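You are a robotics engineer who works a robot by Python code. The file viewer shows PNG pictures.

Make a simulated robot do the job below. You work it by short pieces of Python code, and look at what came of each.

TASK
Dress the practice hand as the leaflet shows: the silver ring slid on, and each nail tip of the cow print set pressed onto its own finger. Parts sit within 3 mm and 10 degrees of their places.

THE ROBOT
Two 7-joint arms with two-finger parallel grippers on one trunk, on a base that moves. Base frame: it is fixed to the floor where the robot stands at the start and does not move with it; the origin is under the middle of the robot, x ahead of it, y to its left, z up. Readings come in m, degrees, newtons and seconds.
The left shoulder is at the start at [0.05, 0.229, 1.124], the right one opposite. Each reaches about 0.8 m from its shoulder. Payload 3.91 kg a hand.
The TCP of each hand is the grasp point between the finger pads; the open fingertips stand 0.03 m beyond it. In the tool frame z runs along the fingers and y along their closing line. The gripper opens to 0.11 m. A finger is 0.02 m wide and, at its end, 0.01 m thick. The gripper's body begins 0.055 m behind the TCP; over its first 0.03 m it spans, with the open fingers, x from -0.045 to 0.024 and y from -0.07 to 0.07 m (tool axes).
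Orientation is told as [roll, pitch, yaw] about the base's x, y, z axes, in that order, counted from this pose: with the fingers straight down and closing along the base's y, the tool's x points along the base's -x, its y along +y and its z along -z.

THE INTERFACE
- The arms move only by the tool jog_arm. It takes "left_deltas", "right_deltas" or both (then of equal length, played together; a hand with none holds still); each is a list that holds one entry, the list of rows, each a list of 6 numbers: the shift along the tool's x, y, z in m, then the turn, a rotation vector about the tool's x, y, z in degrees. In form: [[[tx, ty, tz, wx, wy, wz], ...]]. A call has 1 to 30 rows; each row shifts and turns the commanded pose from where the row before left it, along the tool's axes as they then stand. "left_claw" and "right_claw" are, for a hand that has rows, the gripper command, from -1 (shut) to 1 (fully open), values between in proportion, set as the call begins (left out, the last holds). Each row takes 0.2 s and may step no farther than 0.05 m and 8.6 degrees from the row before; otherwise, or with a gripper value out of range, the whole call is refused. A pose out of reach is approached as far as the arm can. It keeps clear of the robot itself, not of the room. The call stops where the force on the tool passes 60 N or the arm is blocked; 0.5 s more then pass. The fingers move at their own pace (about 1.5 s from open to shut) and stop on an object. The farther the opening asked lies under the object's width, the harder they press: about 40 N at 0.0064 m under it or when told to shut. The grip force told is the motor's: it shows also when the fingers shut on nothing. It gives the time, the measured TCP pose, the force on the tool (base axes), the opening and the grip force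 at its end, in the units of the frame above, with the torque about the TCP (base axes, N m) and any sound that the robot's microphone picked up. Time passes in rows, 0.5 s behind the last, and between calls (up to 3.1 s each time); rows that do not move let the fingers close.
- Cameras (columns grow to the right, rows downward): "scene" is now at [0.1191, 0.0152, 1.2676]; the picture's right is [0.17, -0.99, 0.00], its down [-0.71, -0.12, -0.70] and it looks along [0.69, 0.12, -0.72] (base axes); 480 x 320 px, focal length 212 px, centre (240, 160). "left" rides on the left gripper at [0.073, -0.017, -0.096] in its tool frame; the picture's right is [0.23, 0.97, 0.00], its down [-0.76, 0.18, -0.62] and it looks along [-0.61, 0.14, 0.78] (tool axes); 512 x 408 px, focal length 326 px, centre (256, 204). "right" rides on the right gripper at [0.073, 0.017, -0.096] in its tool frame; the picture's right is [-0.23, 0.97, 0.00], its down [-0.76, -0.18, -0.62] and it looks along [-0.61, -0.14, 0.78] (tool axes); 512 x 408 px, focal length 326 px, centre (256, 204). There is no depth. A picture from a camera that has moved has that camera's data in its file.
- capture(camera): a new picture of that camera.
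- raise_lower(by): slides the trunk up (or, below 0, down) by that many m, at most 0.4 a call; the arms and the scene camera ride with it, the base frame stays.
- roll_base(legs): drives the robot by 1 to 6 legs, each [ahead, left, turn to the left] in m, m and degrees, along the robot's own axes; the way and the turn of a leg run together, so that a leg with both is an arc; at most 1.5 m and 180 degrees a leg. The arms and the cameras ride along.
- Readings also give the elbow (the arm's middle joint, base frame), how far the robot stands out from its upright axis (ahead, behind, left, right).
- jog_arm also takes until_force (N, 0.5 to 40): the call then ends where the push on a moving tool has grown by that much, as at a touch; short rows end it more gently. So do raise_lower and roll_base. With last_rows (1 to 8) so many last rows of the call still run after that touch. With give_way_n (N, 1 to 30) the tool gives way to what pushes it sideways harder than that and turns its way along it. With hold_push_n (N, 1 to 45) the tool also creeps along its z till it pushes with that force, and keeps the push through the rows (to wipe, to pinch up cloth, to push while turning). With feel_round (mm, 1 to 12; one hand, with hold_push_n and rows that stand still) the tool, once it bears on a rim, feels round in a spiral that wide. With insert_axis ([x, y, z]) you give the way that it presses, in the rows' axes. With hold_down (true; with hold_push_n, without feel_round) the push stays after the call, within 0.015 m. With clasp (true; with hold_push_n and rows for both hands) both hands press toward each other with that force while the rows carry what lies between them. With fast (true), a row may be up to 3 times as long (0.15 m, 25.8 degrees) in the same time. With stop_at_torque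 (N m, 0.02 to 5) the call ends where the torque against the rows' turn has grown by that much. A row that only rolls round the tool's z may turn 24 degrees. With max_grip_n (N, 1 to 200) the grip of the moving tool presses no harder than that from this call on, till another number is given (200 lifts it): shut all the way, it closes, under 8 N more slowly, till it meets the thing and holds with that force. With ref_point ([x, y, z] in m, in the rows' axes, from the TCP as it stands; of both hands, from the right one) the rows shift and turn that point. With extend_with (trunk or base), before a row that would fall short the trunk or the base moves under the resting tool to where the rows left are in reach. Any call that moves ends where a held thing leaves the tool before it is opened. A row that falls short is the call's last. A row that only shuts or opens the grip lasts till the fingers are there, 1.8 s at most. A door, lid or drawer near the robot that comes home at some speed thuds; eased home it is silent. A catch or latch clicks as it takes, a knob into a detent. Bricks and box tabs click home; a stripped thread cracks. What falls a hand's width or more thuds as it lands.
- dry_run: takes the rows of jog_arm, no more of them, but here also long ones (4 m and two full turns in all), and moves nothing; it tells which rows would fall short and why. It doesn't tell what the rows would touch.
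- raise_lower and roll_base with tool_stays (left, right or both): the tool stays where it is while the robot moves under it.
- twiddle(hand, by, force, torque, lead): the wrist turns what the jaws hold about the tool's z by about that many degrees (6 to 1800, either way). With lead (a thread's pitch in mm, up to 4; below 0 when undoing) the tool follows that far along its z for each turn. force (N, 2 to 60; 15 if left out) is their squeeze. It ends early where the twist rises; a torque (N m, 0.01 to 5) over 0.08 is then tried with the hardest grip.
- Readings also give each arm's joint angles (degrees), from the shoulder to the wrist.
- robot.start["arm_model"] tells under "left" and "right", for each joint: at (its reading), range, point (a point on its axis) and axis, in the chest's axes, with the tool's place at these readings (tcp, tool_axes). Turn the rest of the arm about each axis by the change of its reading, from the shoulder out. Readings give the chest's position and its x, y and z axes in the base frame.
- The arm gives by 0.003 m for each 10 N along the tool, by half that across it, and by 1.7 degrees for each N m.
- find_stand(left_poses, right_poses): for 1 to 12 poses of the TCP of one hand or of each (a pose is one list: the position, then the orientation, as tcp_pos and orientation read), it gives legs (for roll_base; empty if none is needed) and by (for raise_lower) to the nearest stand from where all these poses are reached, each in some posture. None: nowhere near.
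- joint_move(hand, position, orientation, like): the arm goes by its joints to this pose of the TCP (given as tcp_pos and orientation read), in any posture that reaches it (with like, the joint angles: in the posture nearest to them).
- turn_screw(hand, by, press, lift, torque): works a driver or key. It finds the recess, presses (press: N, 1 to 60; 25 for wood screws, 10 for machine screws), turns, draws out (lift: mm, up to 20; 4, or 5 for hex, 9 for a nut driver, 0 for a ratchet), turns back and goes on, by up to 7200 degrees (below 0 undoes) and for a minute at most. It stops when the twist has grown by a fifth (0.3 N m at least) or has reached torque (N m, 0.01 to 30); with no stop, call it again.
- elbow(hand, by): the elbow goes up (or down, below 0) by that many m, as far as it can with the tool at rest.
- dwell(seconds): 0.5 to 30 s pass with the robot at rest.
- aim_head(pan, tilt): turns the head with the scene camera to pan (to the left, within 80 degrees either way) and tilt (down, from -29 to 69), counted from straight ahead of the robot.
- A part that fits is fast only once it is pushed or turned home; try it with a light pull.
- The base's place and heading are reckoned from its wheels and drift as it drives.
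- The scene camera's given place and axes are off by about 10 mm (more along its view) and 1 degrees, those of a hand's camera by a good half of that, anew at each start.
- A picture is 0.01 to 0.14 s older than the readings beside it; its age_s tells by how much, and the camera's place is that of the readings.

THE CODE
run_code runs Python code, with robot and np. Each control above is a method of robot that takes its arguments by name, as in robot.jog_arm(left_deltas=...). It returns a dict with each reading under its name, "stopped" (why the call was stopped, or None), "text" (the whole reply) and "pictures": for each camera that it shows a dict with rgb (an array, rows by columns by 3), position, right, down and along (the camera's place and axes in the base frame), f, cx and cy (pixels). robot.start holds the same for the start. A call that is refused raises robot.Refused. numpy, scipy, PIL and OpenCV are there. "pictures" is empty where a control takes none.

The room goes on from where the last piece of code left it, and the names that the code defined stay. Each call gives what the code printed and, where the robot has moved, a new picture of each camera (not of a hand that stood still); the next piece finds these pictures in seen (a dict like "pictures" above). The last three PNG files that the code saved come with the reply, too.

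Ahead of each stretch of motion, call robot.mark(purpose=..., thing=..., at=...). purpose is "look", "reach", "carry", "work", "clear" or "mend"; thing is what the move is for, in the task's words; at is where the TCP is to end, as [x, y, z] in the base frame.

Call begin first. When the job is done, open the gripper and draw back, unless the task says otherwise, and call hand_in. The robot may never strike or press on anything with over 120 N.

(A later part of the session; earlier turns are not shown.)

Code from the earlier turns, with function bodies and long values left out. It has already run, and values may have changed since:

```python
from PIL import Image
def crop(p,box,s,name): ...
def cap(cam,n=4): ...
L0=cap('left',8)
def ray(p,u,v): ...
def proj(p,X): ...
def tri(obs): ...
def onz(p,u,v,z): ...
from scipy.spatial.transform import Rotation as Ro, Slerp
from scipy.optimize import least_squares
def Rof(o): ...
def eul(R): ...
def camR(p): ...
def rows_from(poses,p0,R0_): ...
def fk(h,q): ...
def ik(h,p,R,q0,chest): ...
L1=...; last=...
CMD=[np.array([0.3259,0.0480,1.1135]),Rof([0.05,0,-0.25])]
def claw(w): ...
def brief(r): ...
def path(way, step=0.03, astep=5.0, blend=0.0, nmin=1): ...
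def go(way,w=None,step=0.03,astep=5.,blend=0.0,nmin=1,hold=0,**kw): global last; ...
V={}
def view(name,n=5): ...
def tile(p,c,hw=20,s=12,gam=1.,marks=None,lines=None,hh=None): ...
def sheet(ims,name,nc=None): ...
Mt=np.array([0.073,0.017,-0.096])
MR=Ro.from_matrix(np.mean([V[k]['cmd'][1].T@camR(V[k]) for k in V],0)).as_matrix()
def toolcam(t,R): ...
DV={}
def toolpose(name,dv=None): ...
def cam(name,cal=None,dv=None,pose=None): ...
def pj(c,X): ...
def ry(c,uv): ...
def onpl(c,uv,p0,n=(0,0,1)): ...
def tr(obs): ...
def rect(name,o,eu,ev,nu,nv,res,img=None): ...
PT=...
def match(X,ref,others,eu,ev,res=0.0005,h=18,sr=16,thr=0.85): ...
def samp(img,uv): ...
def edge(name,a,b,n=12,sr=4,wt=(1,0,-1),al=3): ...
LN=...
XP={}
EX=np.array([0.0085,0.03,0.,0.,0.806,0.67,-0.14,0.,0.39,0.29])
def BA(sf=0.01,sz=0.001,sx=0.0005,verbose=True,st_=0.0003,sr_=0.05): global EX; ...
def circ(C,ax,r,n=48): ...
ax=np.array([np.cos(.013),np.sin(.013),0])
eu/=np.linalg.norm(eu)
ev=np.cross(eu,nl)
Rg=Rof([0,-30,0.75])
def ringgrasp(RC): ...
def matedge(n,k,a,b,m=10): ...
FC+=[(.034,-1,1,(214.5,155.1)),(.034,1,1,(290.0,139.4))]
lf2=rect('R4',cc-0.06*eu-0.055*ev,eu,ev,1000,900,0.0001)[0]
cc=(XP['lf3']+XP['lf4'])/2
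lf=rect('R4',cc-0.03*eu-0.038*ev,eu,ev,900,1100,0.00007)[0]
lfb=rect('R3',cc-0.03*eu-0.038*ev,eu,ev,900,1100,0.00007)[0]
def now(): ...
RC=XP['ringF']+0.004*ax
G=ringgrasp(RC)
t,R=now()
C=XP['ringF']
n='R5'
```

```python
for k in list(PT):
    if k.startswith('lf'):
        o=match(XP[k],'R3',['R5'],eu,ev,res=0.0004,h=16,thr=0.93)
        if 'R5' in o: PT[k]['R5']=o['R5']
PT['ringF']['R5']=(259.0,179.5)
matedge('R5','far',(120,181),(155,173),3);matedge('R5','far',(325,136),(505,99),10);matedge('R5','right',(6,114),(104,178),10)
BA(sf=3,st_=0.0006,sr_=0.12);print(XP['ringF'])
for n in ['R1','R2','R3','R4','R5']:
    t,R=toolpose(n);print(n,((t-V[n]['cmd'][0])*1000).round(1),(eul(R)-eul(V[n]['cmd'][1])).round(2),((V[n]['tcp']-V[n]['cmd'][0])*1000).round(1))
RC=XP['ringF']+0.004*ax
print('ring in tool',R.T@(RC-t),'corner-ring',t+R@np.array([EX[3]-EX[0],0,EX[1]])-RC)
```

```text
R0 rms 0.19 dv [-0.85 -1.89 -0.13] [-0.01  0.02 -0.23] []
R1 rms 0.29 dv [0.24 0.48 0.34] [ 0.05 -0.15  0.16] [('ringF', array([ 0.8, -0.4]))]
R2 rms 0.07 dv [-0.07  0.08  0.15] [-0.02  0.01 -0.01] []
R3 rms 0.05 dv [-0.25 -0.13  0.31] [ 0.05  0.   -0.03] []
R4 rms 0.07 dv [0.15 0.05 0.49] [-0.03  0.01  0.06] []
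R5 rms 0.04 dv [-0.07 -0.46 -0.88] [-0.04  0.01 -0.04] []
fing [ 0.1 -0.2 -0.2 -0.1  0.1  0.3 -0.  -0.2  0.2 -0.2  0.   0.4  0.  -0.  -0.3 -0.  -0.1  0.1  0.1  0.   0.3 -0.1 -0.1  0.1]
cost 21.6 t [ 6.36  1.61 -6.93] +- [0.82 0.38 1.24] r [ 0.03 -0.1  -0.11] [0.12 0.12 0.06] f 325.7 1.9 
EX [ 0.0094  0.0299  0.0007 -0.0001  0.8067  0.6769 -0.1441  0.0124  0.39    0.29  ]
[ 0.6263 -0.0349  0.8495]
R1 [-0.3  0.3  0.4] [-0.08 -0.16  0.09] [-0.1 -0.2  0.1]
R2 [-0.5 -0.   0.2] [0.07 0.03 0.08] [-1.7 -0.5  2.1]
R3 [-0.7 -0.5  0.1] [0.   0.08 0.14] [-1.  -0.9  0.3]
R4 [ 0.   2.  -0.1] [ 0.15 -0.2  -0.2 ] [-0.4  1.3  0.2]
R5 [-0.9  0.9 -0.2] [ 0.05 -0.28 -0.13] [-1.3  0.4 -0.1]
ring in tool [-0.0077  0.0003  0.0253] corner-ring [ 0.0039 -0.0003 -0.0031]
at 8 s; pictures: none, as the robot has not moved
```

```python
last=robot.jog_arm(right_deltas=[[[0.]*6]],right_claw=-1,max_grip_n=15);brief(last)
p=view('R6');n='R6';DV['R6']=DV['R5']*0
sheet([tile(V[n],(259,178),60,10,0.8,hh=48)],'a.png')
```

```text
t 9.7 stop None | tcp [0.6105, -0.0358, 0.8675] [0.0, -30.2, 0.6] F [-0.8, 0.7, 0.7] T [0.0, 0.02, 0.01] open 0.0228 gf 12.0
    {'left_mean force': [-0.13, -0.25, -0.16], 'right_mean force': [-0.33, 0.12, 0.09], "right joints allow a turn about the tool's z of": [330.0, -50.0]}
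mount rd [ 0.0725  0.0176 -0.0963] cmd [ 0.074   0.0184 -0.0966]
at 10 s; pictures: scene, right, a.png
```

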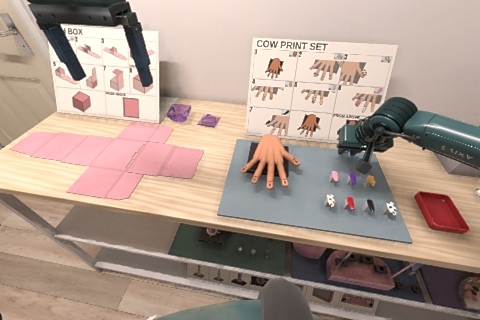

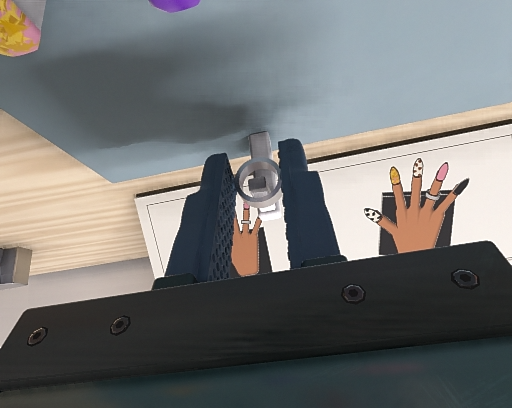

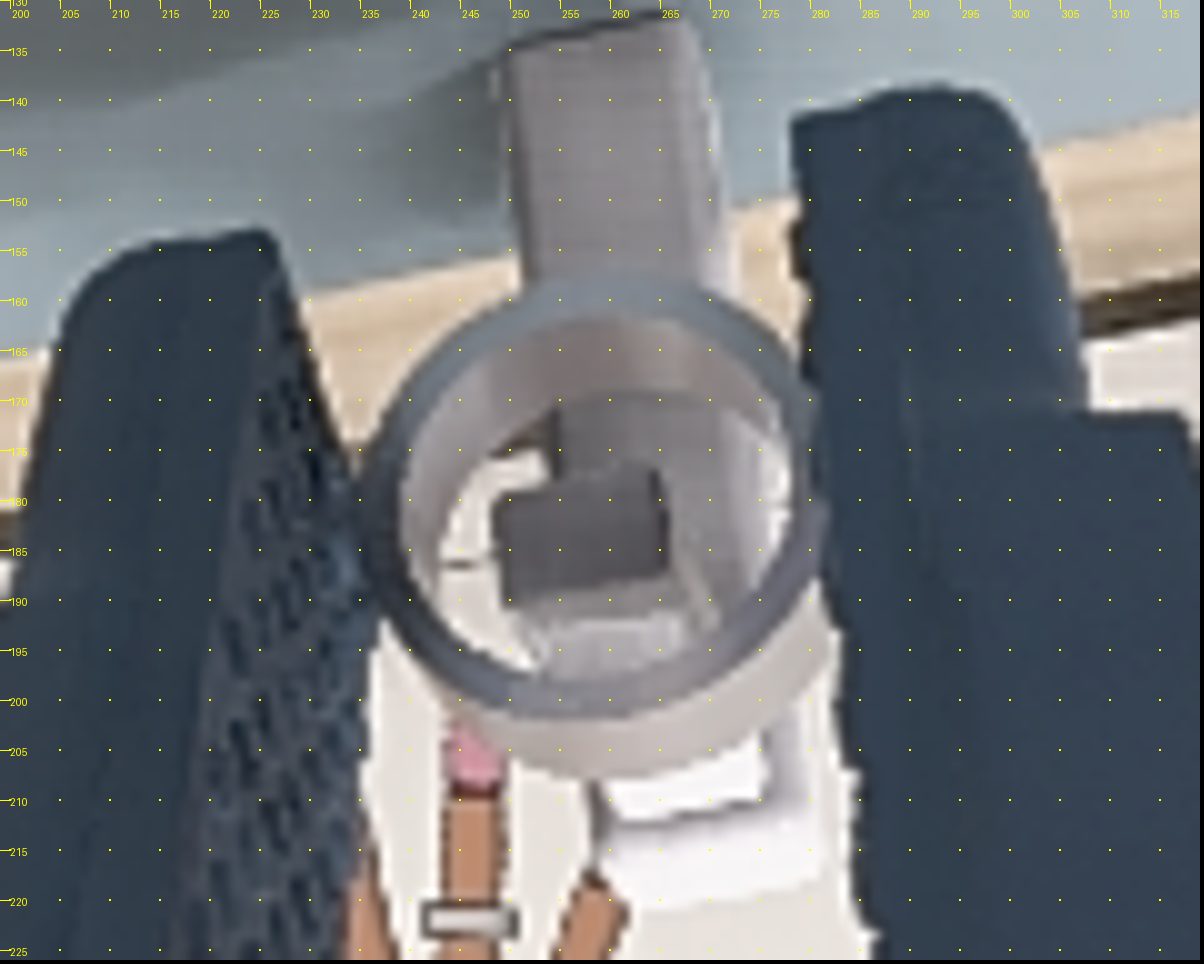

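```python
robot.mark(purpose='carry',thing='silver ring',at=[0.435,0.165,0.935])
c=CMD[0].copy()
ps=[(c+[-0.001,0,0.0015],Rg),(c+[-0.005,0,0.0025],Rg),(c+[-0.011,0,0.003],Rg),(c+[-0.019,0,0.003],Rg),(c+[-0.028,0,0.005],Rg)]
keep=[CMD[0],CMD[1]];CMD[0]=ps[-1][0]
ps+=path([([0.555,-0.02,0.925],Rg),([0.435,0.165,0.935],Rof([0,-30,-9]))],step=0.028,blend=1.5)
rows=rows_from(ps,*keep);print(len(rows))
last=robot.jog_arm(right_deltas=[rows]);brief(last);CMD[0],CMD[1]=ps[-1]
now();p=view('R7')
Image.fromarray(p['rgb'][:300][::-1,::-1]).resize((1536,900),Image.LANCZOS).save('a.png')
```

```text
18
t 13.7 stop None | tcp [0.4335, 0.1642, 0.9336] [0.2, -29.6, -8.9] F [-0.6, 0.0, -0.4] T [0.0, 0.0, -0.03] open 0.0228 gf 12.0
    {"right joints allow a turn about the tool's z of": [260.0, -100.0]}
   now [0.4349 0.1648 0.9351] [  0.12 -29.77  -8.92] err [-0.1 -0.2  0.1] [0.12 0.23 0.08]
mount rd [ 0.0714  0.018  -0.0964] cmd [ 0.0726  0.0164 -0.0964]
at 14 s; pictures: scene, right, a.png
```

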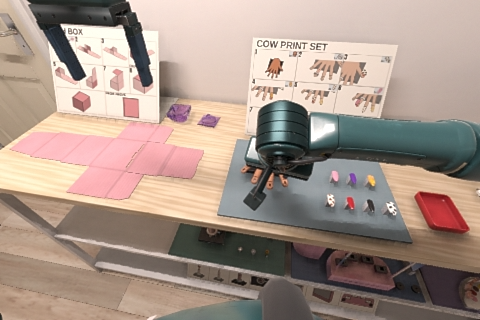

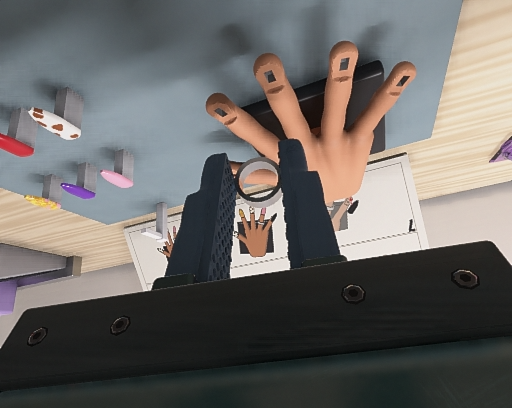

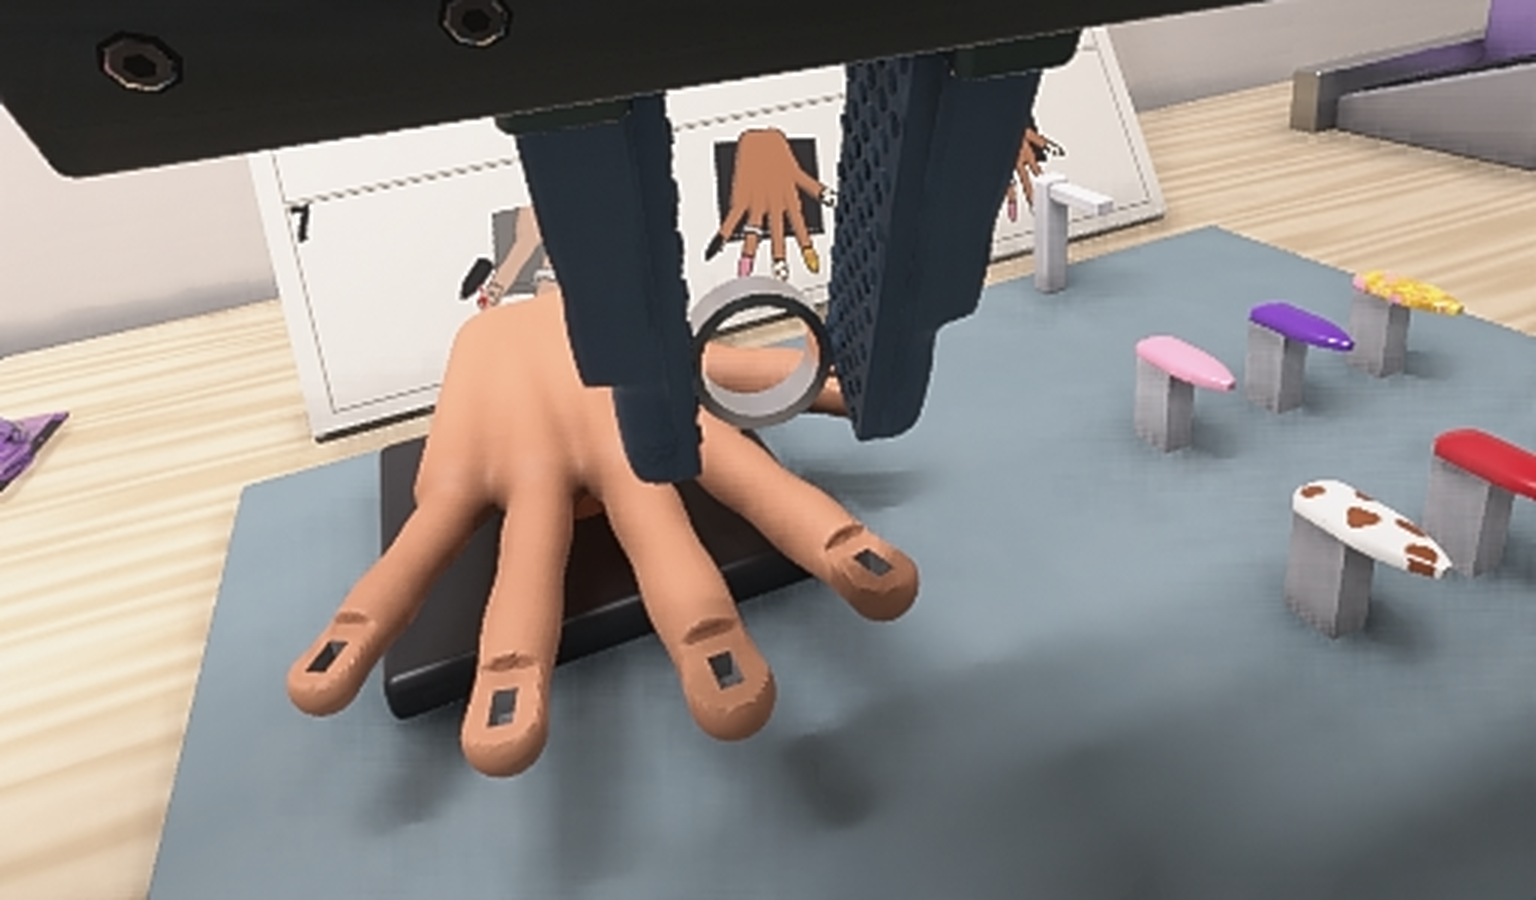

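```python
FC+=[(.0228,-1,1,(226.2,152.6)),(.0228,1,1,(277.9,141.9))]
def addleaf(n,thr=0.9):
    for k in list(PT):
        if k.startswith('lf'):
            o=match(XP[k],'R3',[n],eu,ev,res=0.0005,h=14,thr=thr)
            if n in o: PT[k][n]=o[n]
    print([k for k in PT if n in PT[k]])
addleaf('R7')
sheet([tile(V['R7'],c,22,14) for c in [(221,110),(270,74),(344,62),(403,78)]],'a.png',2)
sheet([tile(V['R1'],c,12,16) for c in [(353,148),(416,132),(440,146)]]+[tile(V['R7'],c,12,16) for c in [(107,224),(124,228),(162,240)]]+[tile(V['R7'],(430,137),12,16),tile(V['R1'],(474,35),12,16),tile(V['R7'],(405,158),12,16),tile(V['R2'],(481,88),12,16)],'b.png',4)
```

```text
['lf3', 'lf6', 'lf7', 'lf8', 'lf13']
at 14 s; pictures: a.png, b.png
```

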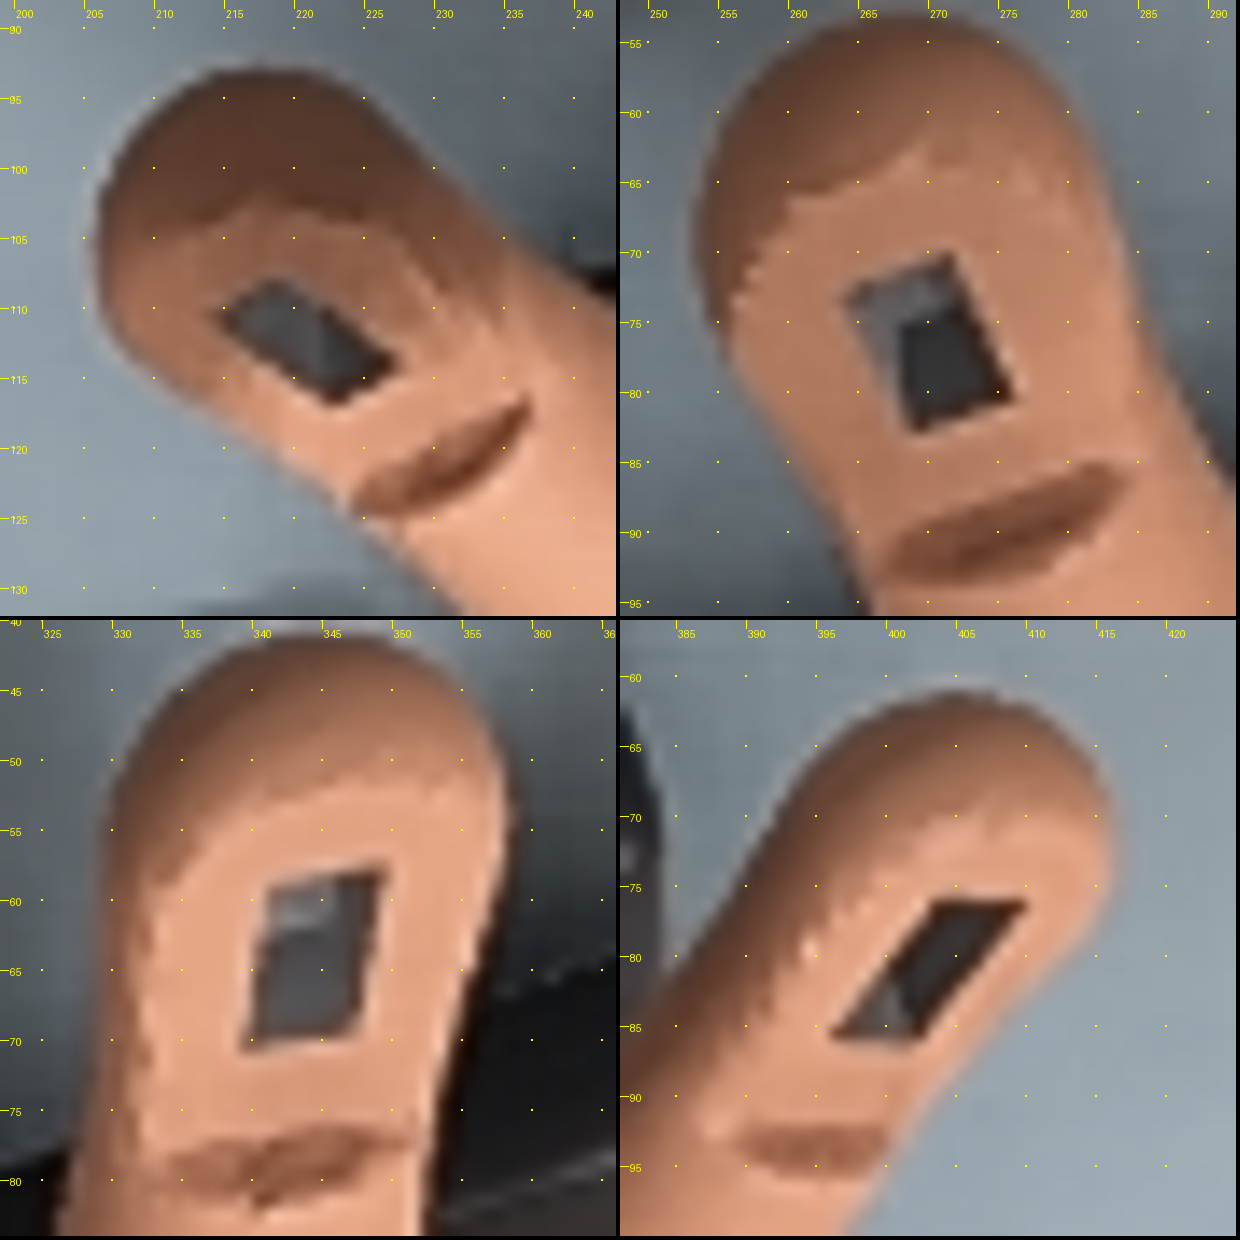

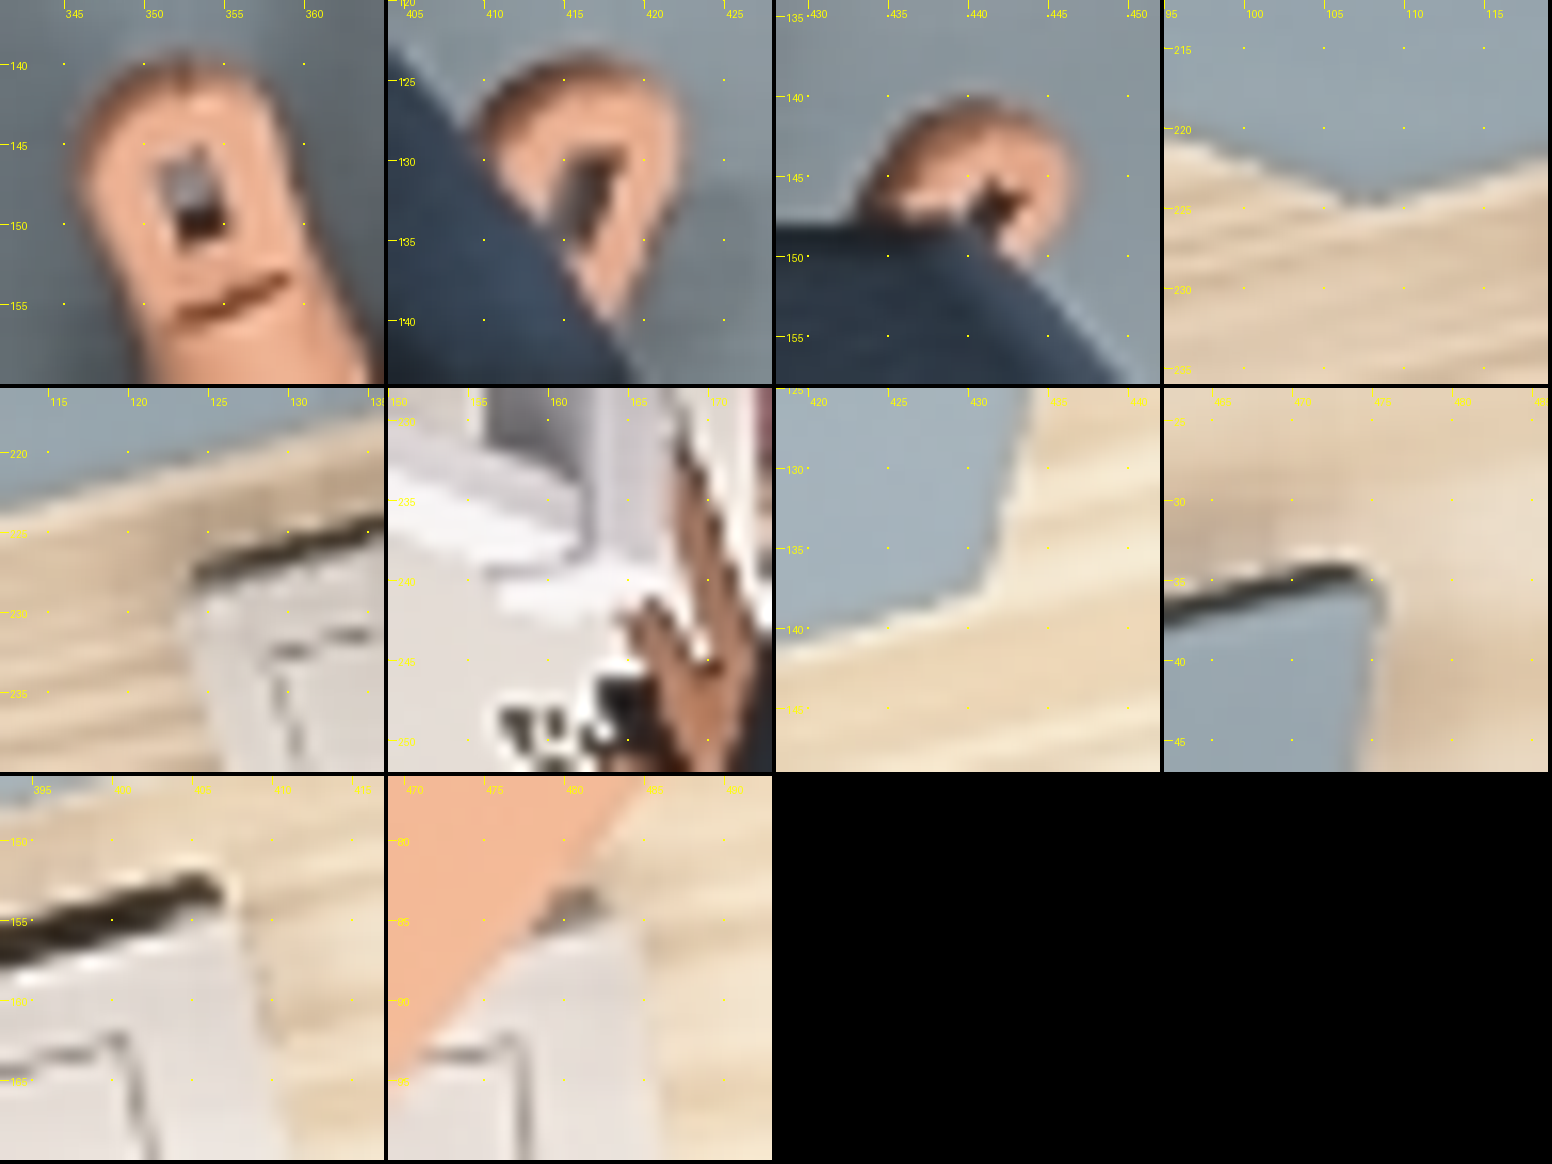

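```python
SL={'idx':{'R7':[(213.8,110.3),(218.8,107.5),(227.8,114.2),(222.8,117.2)]},'mid':{'R7':[(263.8,72.7),(271.7,69.8),(276.4,80.7),(268.8,83.2)]},
'rng':{'R7':[(341.0,58.8),(349.7,57.5),(347.5,69.7),(339.2,70.8)]},'pky':{'R7':[(403.4,75.8),(410.6,76.1),(402.4,86.4),(395.6,86.0)]}}
def diag(q):
    h=np.c_[np.array(q),np.ones(4)];x=np.cross(np.cross(h[0],h[2]),np.cross(h[1],h[3]));return tuple(x[:2]/x[2])
PT['idx']=dict(R1=(353.1,148.4),R7=diag(SL['idx']['R7']));PT['rng']=dict(R1=(416.2,132.3),R7=diag(SL['rng']['R7']))
PT['matFR']['R7']=(107.3,225.0);PT['leafIn']['R7']=(128.8,232.7);PT['leafInL']=dict(R7=(400.6,162.5),R2=(477.2,92.6))
matedge('R7','far',(113,223),(150,213),4);matedge('R7','far',(392,149),(426,139),4);matedge('R7','right',(64,209),(100,222),4)
EX[9]=onpl(cam('R7'),(431,137.7),EX[4])[1];print(EX[9])
matedge('R7','left',(432,132),(461,6),10);matedge('R1','left',(473,42),(458,155),8)
BA(sf=3,st_=0.0006,sr_=0.12);print(XP['idx'],XP['rng'],XP['thumb'])
for k in SL:
    Q=onpl(cam('R7'),np.array(SL[k]['R7']),(XP['idx'][2]+XP['rng'][2])/2);d=(Q[2]+Q[3]-Q[0]-Q[1])/2;w=(Q[1]+Q[2]-Q[0]-Q[3])/2
    print(k,Q.mean(0),np.linalg.norm(d),np.linalg.norm(w),np.degrees(np.arctan2(d[1],d[0])),np.degrees(np.arctan2(-w[0],w[1])))
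```

```text
0.29553273811608843
R0 rms 0.21 dv [-1.01 -1.68 -0.14] [-0.01  0.03 -0.27] []
R1 rms 0.25 dv [0.31 0.69 0.4 ] [ 0.06 -0.14  0.13] [('ringF', array([ 0.8, -0.4]))]
R2 rms 0.08 dv [-0.16  0.13  0.28] [ 0.01 -0.   -0.01] []
R3 rms 0.08 dv [-0.22 -0.11  0.39] [ 0.07 -0.   -0.04] []
R4 rms 0.08 dv [0.29 0.08 0.54] [-0.02  0.01  0.05] []
R5 rms 0.05 dv [ 0.05 -0.43 -0.83] [-0.03  0.01 -0.06] []
R7 rms 0.09 dv [-0.24 -0.28 -0.28] [-0.05  0.01  0.03] []
fing [ 0.1 -0.2 -0.1 -0.1  0.   0.2 -0.  -0.2  0.1 -0.2  0.   0.4  0.1 -0.1 -0.4 -0.  -0.2  0.1  0.2 -0.   0.2 -0.1 -0.1  0.1  0.1  0.  -0.2  0.1]
cost 25.2 t [ 6.4   1.62 -7.03] +- [0.69 0.29 0.98] r [ 0.02 -0.1  -0.1 ] [0.1  0.1  0.05] f 325.5 1.1 
EX [ 0.0095  0.0299  0.0007 -0.0002  0.8068  0.6769 -0.1441  0.0116  0.39    0.2952]
[0.4674 0.1388 0.8567] [0.462  0.2133 0.8578] [0.5448 0.1102 0.8567]
idx [0.4669 0.139  0.8573] 0.008501825632522837 0.003959529184189959 13.480735547638908 14.618432204596921
mid [0.453  0.1751 0.8573] 0.008556543347365041 0.00436551731017576 -0.21821667532238767 -0.8240077779471097
rng [0.4626 0.2134 0.8573] 0.008381130089872997 0.004492877853977508 -13.116241109276046 -16.219181524587437
pky [0.4919 0.244  0.8573] 0.008095997833493443 0.004591540309434377 -29.8772602913432 -30.601194097544617
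at 14 s; pictures: none, as the robot has not moved
```

```python
t,R=toolpose('R5');RT=R.T@(XP['ringF']+0.004*ax-t);RT[1]=0;RAX=R.T@ax;RAX[1]=0;print(RT,RAX)
def dirv(y,p=0): return np.array([np.cos(np.radians(y))*np.cos(np.radians(p)),np.sin(np.radians(y))*np.cos(np.radians(p)),np.sin(np.radians(p))])
fd=dirv(-13.3);Rf=Rof([0,-30.2,-13.3])
tgt=XP['rng']-0.052*fd+[0,0,-0.001]-Rf@RT;print(tgt)
robot.mark(purpose='carry',thing='silver ring',at=tgt.tolist())
go([((CMD[0]+tgt)/2+[-0.012,0.005,0.005],Rof([0,-30,-11.5])),(tgt,Rf)],step=0.02,blend=1.5)
now();p=view('R8')
Image.fromarray(p['rgb'][:300][::-1,::-1]).resize((1536,900),Image.LANCZOS).save('a.png')
c=cam('tool')
sheet([tile(V['R8'],(262,215),50,10,0.8,hh=70,lines=[pj(c,circ(RT-.004*RAX,RAX,.0115)),pj(c,circ(RT-.004*RAX,RAX,.0094)),pj(c,circ(RT+.004*RAX,RAX,.0115))])],'b.png')
```

```text
[-0.0077  0.      0.0252] [-0.8636  0.      0.5042]
[0.3925 0.2297 0.8747]
t 15.5 stop None | tcp [0.3938, 0.2304, 0.8745] [0.2, -30.1, -13.1] F [0.9, -0.3, 1.2] T [-0.06, 0.04, -0.02] open 0.0228 gf 11.9
    {"right joints allow a turn about the tool's z of": [250.0, -120.0]}
   cmd [0.3925 0.2297 0.8747] [ -0.  -30.2 -13.3]
   now [0.3925 0.2306 0.8747] [  0.27 -30.12 -13.15] err [-0.   0.9 -0. ] [0.27 0.08 0.15]
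mount rd [ 0.0741  0.0168 -0.0968] cmd [ 0.0731  0.0171 -0.0963]
at 16 s; pictures: scene, right, a.png, b.png
```

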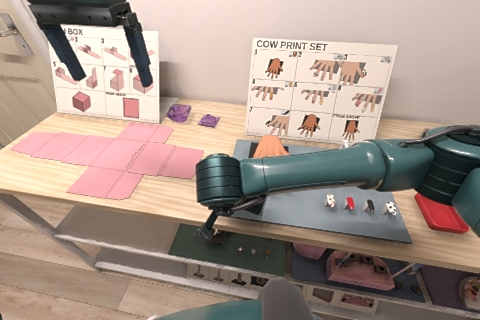

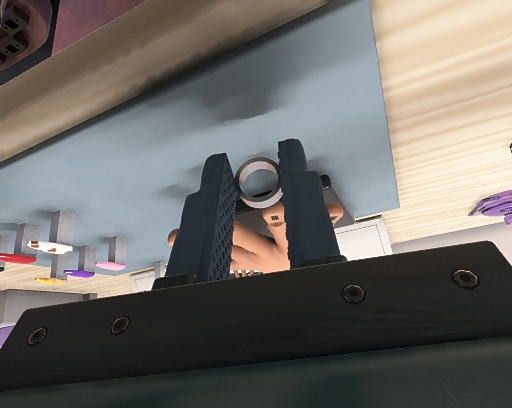

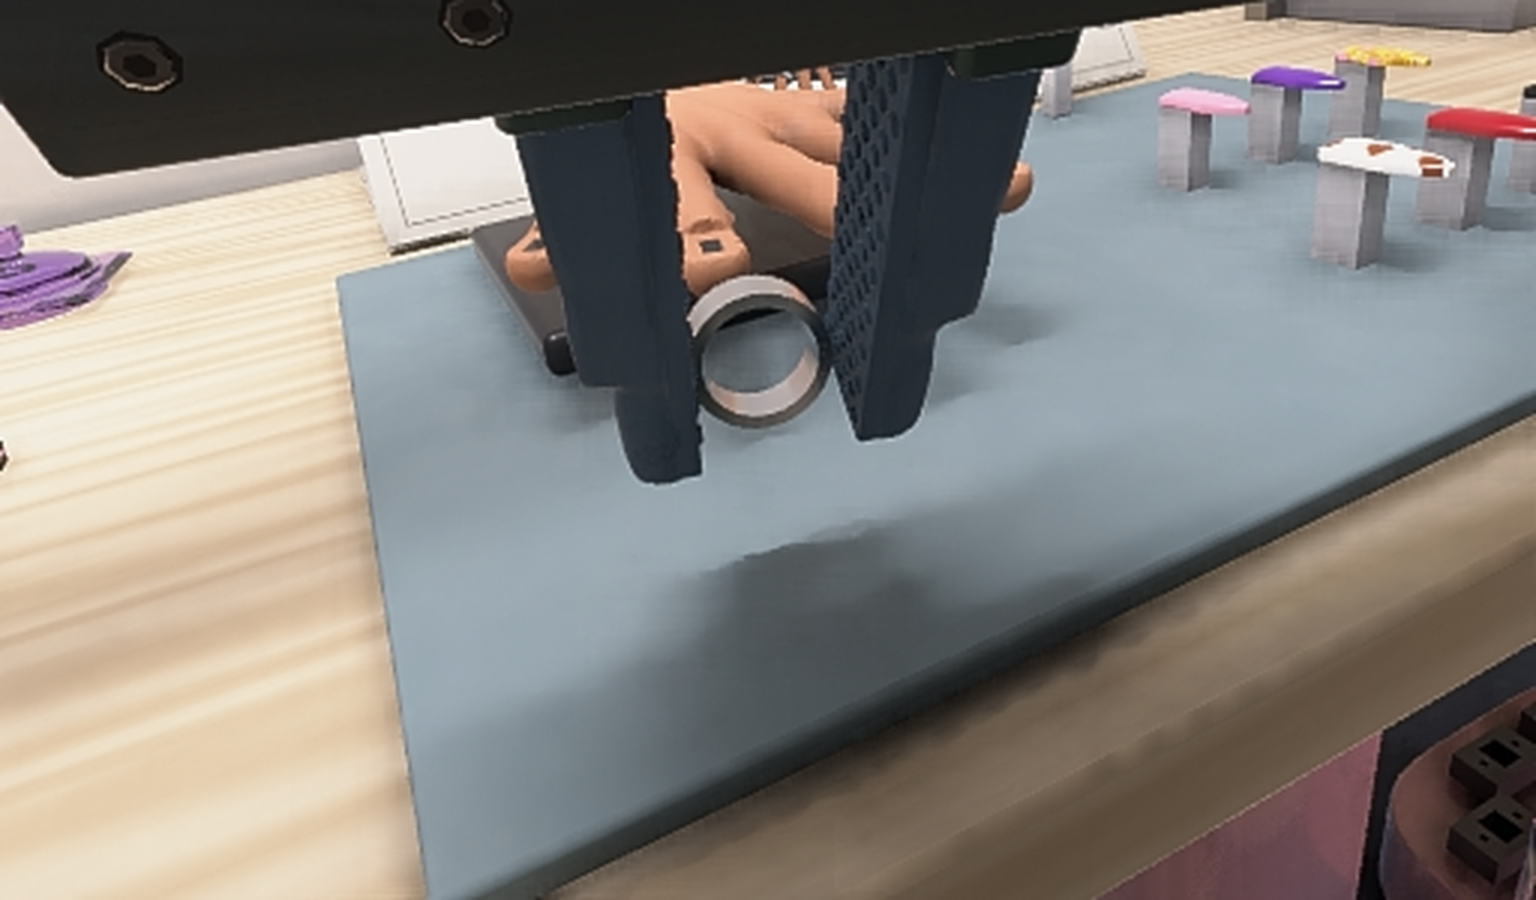

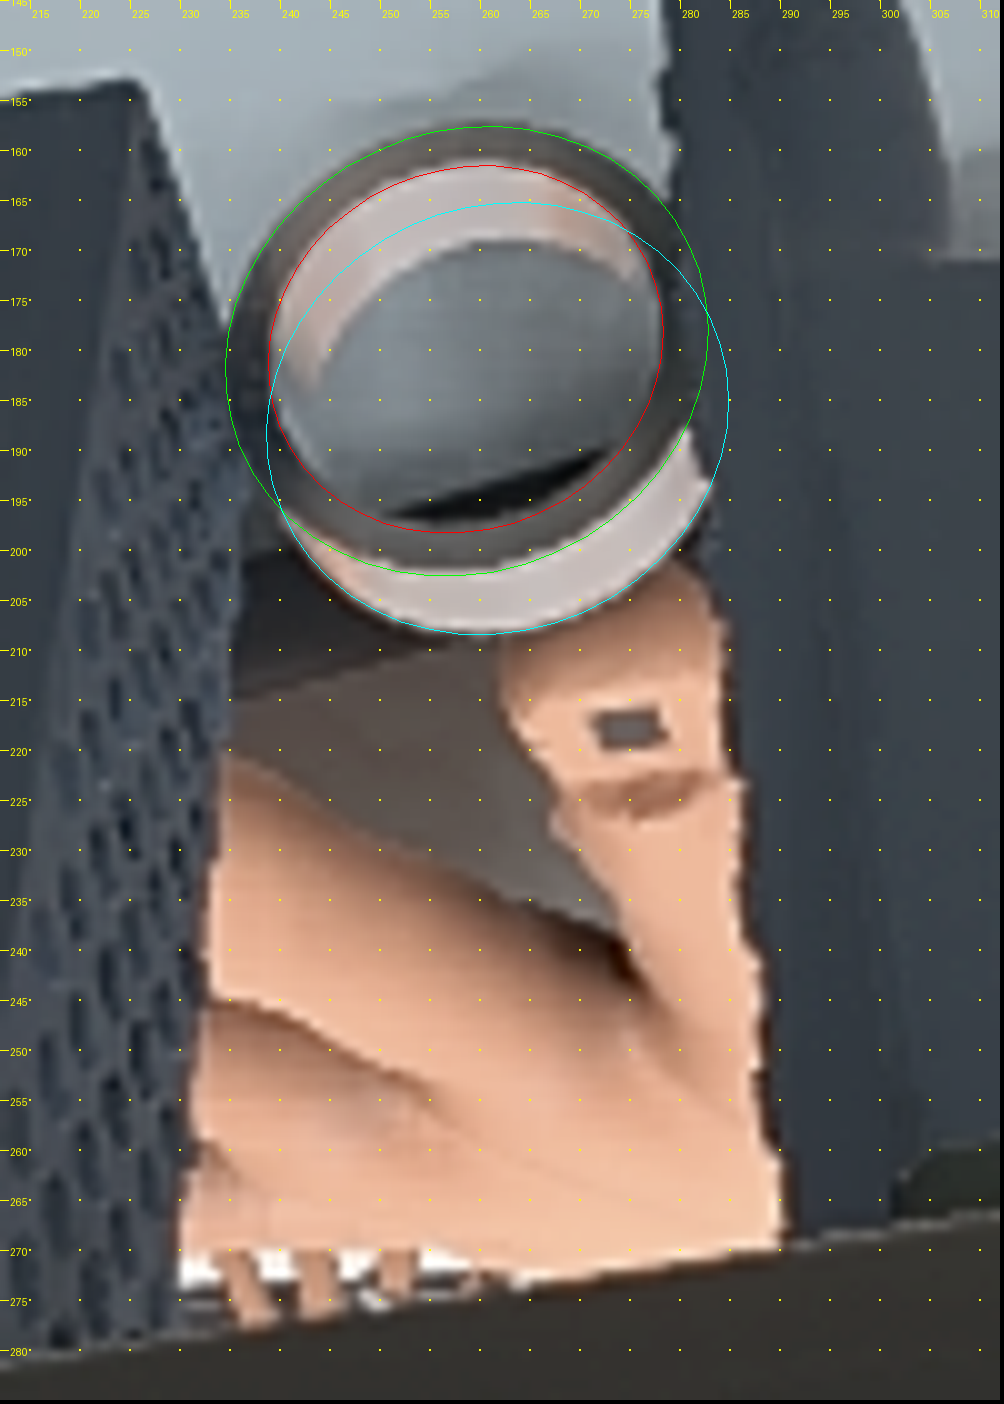

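```python
PT['rng']['R8']=(274.8,217.8)
matedge('R8','left',(370,8),(398,200),12);matedge('R8','far',(392,210),(360,216),4)
BA(sf=3,st_=0.0006,sr_=0.12);print(XP['idx'],XP['rng'],XP['thumb'])
V['L0']=L0;V['L1']=L1
sheet([tile(L0,c,12,16) for c in [(124,55),(159,50),(194,67),(218,99),(235,198),(213,213)]]+[tile(V['R8'],c,12,16) for c in [(333,218),(376,225)]],'b.png',4)
O=XP['rng']+[0,0,-0.004];lat=np.cross([0,0,1],fd)
def sil(n,c,s,side,r0=0.0075,sr=5):
    X=O+s*fd;v=X-c['o'];nn=np.cross(fd,v);nn*=side/np.linalg.norm(nn)
    a=pj(c,X+nn*r0);b=pj(c,X+nn*r0+fd*1e-4)
    return edge(n,a,b,1,sr,al=1)[0]
SS=np.arange(-0.002,0.062,0.004)
E7={sd:np.array([sil('R7',cam('R7'),s,sd) for s in SS]) for sd in (1,-1)};E8=np.array([sil('R8',cam('R8'),s,-1) for s in SS])
sheet([tile(V['R7'],(336,92),35,9,hh=58,marks=np.r_[E7[1],E7[-1]]),tile(V['R8'],(272,228),25,16,hh=32,marks=E8)],'a.png')
```

```text
R0 rms 0.21 dv [-1.02 -1.64 -0.14] [-0.01  0.03 -0.28] []
R1 rms 0.25 dv [0.34 0.66 0.46] [ 0.09 -0.14  0.12] [('ringF', array([ 0.8, -0.4]))]
R2 rms 0.08 dv [-0.16  0.14  0.29] [ 0.01 -0.01 -0.01] []
R3 rms 0.08 dv [-0.21 -0.1   0.39] [ 0.07 -0.01 -0.04] []
R4 rms 0.08 dv [0.31 0.09 0.52] [-0.02  0.01  0.04] []
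R5 rms 0.05 dv [ 0.07 -0.42 -0.86] [-0.03  0.01 -0.06] []
R7 rms 0.09 dv [-0.36 -0.04 -0.35] [-0.06 -0.01  0.03] []
R8 rms 0.04 dv [ 0.03 -0.26  0.02] [-0.03  0.04 -0.  ] []
fing [ 0.1 -0.2 -0.1 -0.1  0.   0.2 -0.  -0.2  0.1 -0.2  0.   0.4  0.1 -0.1 -0.4 -0.  -0.2  0.1  0.2 -0.   0.2 -0.1 -0.1  0.1  0.1  0.1 -0.2  0.1]
cost 26.0 t [ 6.39  1.64 -7.04] +- [0.66 0.26 0.94] r [ 0.02 -0.11 -0.1 ] [0.1  0.09 0.05] f 325.4 0.9 
EX [ 0.0095  0.0299  0.0007 -0.0001  0.8068  0.6769 -0.1442  0.0114  0.39    0.2954]
[0.4676 0.1389 0.8564] [0.4626 0.2136 0.8571] [0.5449 0.1103 0.8566]
at 16 s; pictures: b.png, a.png
```

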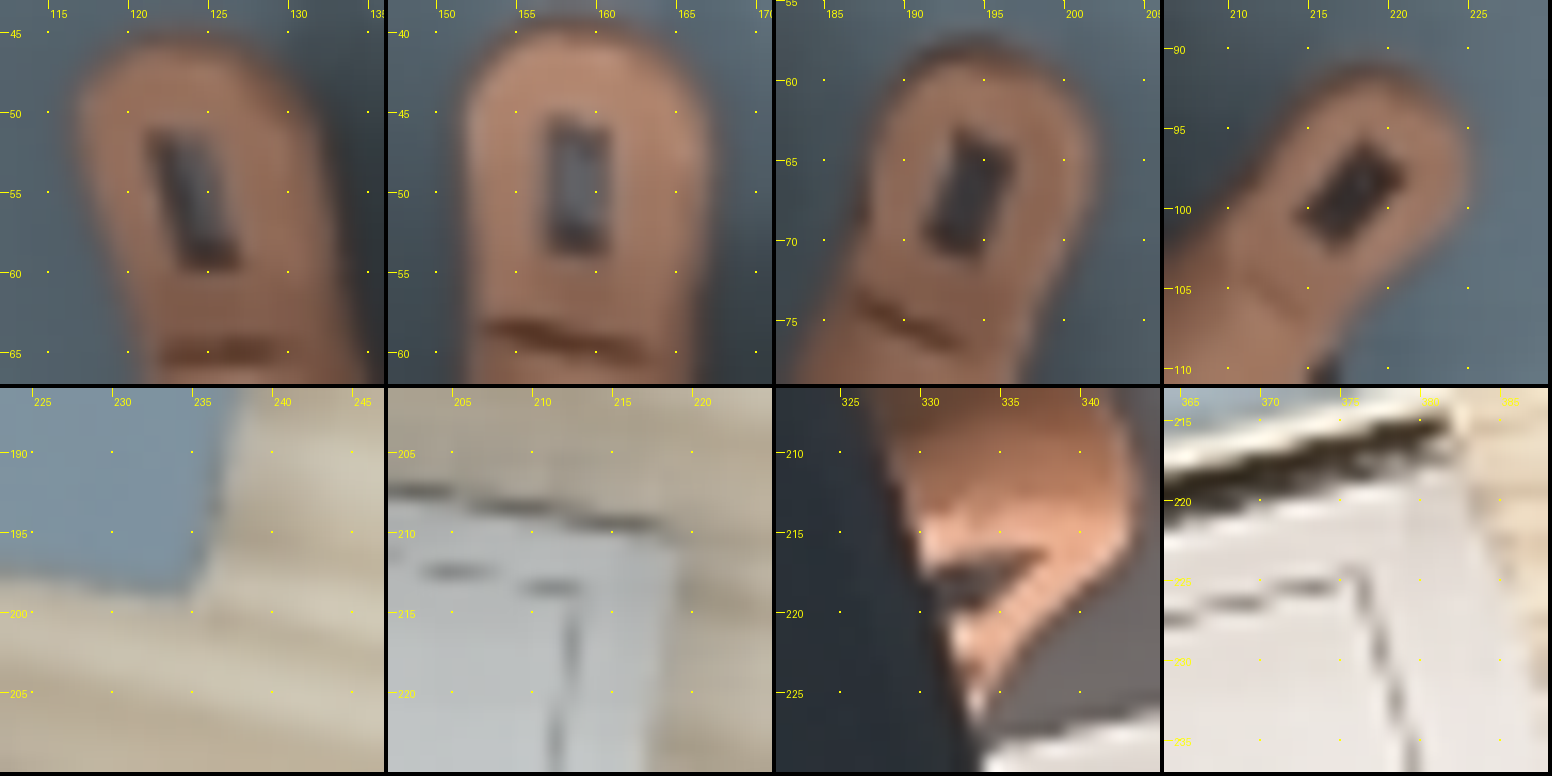

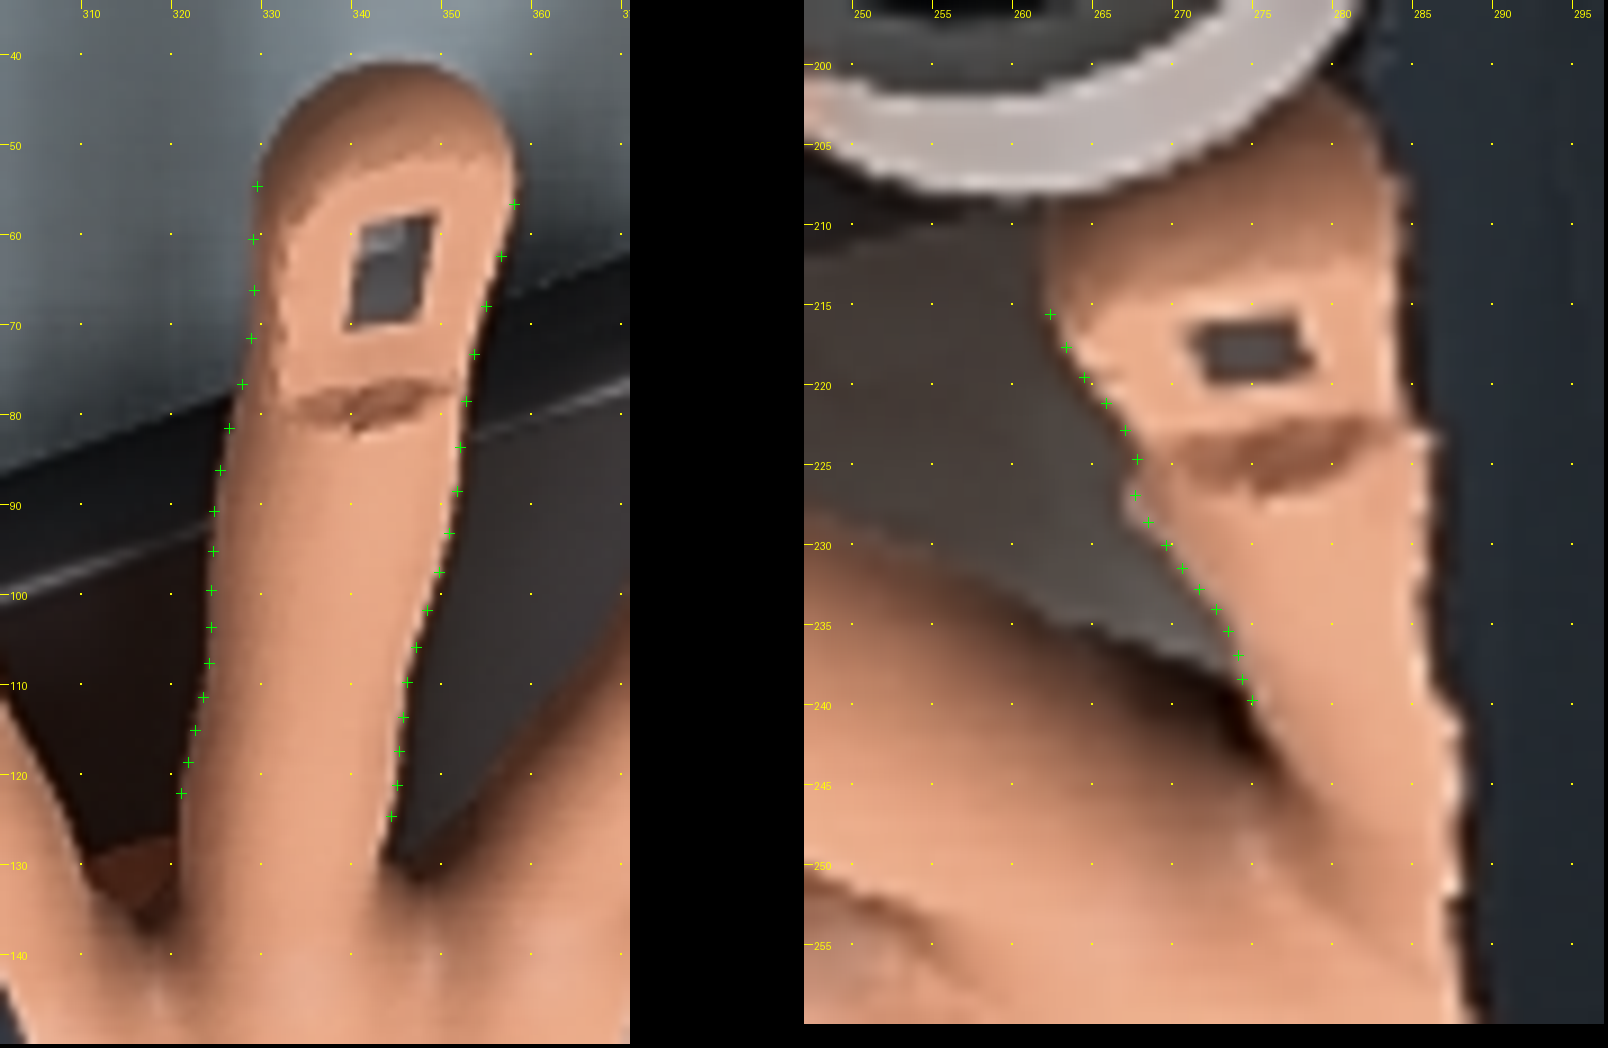

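```python
PT['leafInL']['R8']=(376.0,224.6)
BA(sf=3,st_=0.0006,sr_=0.12,verbose=False)
OC={}
_cam=cam
def cam(name,cal=None,dv=None,pose=None):
    return OC[name] if name in OC else _cam(name,cal,dv,pose)
def resect(n,obs,free,sp=0.008,sr=0.015):
    p=V[n];ks=list(free)
    def mk(x): return dict(o=p['position']+x[:3],R=Ro.from_rotvec(x[3:6]).as_matrix()@Ro.from_matrix(camR(p)).as_matrix(),f=p['f']*(1+x[6]),k=0.,c=np.array([p['cx'],p['cy']]))
    def f(x):
        c=mk(x);r=[(pj(c,X)-uv)/0.3 for X,uv in obs]
        for i,k in enumerate(ks):
            X=x[7+3*i:10+3*i]
            r+=[(pj(c if m==n else cam(m),X)-uv)/0.3 for m,uv in free[k].items()]
        return np.concatenate(r+[x[:3]/sp,x[3:6]/sr,[x[6]/0.003]])
    s=least_squares(f,np.r_[np.zeros(7),np.tile([0.47,0.2,0.857],len(ks))],x_scale=1e-3,loss='soft_l1');OC[n]=mk(s.x);print(s.x[:7],(s.fun*0.3).round(1))
    return {k:s.x[7+3*i:10+3*i] for i,k in enumerate(ks)}
def matc():
    e=EX;ex=np.array([np.cos(e[7]),np.sin(e[7]),0]);ey=np.array([-ex[1],ex[0],0]);C=np.array([e[5],e[6],e[4]]);return C,C+ey*(e[9]-e[6])
def doL0():
    return resect('L0',[(XP['idx'],(124.1,55.4)),(XP['rng'],(194.1,67.2)),(matc()[1],(235.4,199.3)),(XP['leafInL'],(212.7,213.7))]+extraL,{'mid':dict(L0=(158.8,49.8),R7=diag(SL['mid']['R7'])),'pky':dict(L0=(217.8,99.3),R7=diag(SL['pky']['R7']))})
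extraL=[];doL0()
for k in ['lf9','lf10','lf11','lf14']:
    o=match(XP[k],'R3',['L0'],eu,ev,h=14,thr=0.8)
    if 'L0' in o: extraL.append((XP[k],o['L0']))
F=doL0();print(F,XP['idx'],XP['rng'])
O=XP['rng']+[0,0,-0.004]
EL={sd:np.array([sil('L0',cam('L0'),s,sd,sr=3) for s in SS]) for sd in (1,-1)}
for i,s in enumerate(SS):
    obs=[('R7',E7[1][i]),('R7',E7[-1][i]),('R8',E8[i]),('L0',EL[1][i]),('L0',EL[-1][i])]
    def f(x):
        X=O+s*fd+lat*x[0]+np.array([0,0,x[1]]);r=[]
        for n,uv in obs:
            c=cam(n);nn=np.cross(ry(c,uv),fd);r.append(abs((X-c['o'])@nn)/np.linalg.norm(nn)-x[2])
        return np.array(r)*1000
    z=least_squares(f,[0,0,.0075],x_scale=1e-3);print(round(s*1000),'lat %.1f z %.4f r %.1f'%(z.x[0]*1000,z.x[1]+O[2],z.x[2]*1000),z.fun.round(1))
im=rect('L0',[0.57,0.27,0.853],[0,-1,0],[-1,0,0],1500,1400,0.0001)[0];Image.fromarray(im).save('a.png')
```

```text
cost 26.3 t [ 6.44  1.63 -7.07] +- [0.66 0.26 0.94] r [ 0.01 -0.11 -0.1 ] [0.1  0.09 0.05] f 325.6 0.9 
EX [ 0.0095  0.0299  0.0007 -0.0001  0.8067  0.677  -0.1442  0.0114  0.39    0.2954]
[-0.006  -0.0002  0.0001 -0.0022  0.0017 -0.0072  0.    ] [-0.1  0.1 -0.  -0.1 -0.5  0.3  0.3 -0.2  0.1  0.  -0.   0.   0.1 -0.  -0.   0.  -0.2 -0.   0.  -0.   0.  -0.1  0. ]
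[-0.0063 -0.0001 -0.0001 -0.0023  0.0009 -0.0073  0.    ] [-0.1  0.1 -0.  -0.1 -0.4  0.3  0.3 -0.3  0.2  0.2  0.1 -0.  -0.1  0.1 -0.2 -0.2  0.1  0.  -0.   0.   0.1 -0.  -0.   0.  -0.2 -0.  -0.  -0.   0.
 -0.1  0. ]
{'mid': array([0.4535, 0.1752, 0.8567]), 'pky': array([0.4925, 0.2444, 0.8568])} [0.4676 0.1388 0.8563] [0.4626 0.2136 0.8571]
-2 lat 0.2 z 0.8538 r 7.3 [-0.   0.   0.1  0.  -0.1]
2 lat 0.1 z 0.8540 r 7.2 [-0.1  0.   0.1  0.1 -0.1]
6 lat 0.1 z 0.8544 r 6.9 [-0.1  0.1  0.3  0.1 -0.3]
10 lat 0.2 z 0.8541 r 6.9 [-0.2 -0.   0.2  0.2 -0.2]
14 lat 0.1 z 0.8539 r 7.0 [-0.  -0.1 -0.   0.   0.1]
18 lat 0.1 z 0.8534 r 7.3 [ 0.  0. -0. -0.  0.]
22 lat 0.1 z 0.8540 r 7.6 [-0.1  0.1  0.2  0.1 -0.2]
26 lat 0.0 z 0.8540 r 7.7 [-0.1  0.   0.1  0.1 -0.2]
30 lat 0.1 z 0.8538 r 7.7 [-0.1 -0.   0.1  0.1 -0.1]
34 lat 0.1 z 0.8539 r 7.5 [-0.2 -0.   0.2  0.1 -0.1]
38 lat 0.1 z 0.8539 r 7.3 [-0.2 -0.1  0.1  0.2 -0. ]
42 lat 0.1 z 0.8537 r 7.2 [-0.2 -0.2  0.1  0.2  0.1]
46 lat 0.2 z 0.8537 r 7.3 [-0.1 -0.1  0.   0.1  0.1]
50 lat 0.2 z 0.8535 r 7.6 [-0.1 -0.2 -0.   0.1  0.2]
54 lat 0.2 z 0.8537 r 7.9 [-0.1 -0.1  0.   0.1  0.1]
58 lat 0.2 z 0.8533 r 8.1 [-0.1 -0.1  0.   0.1  0.1]
at 16 s; pictures: a.png
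```

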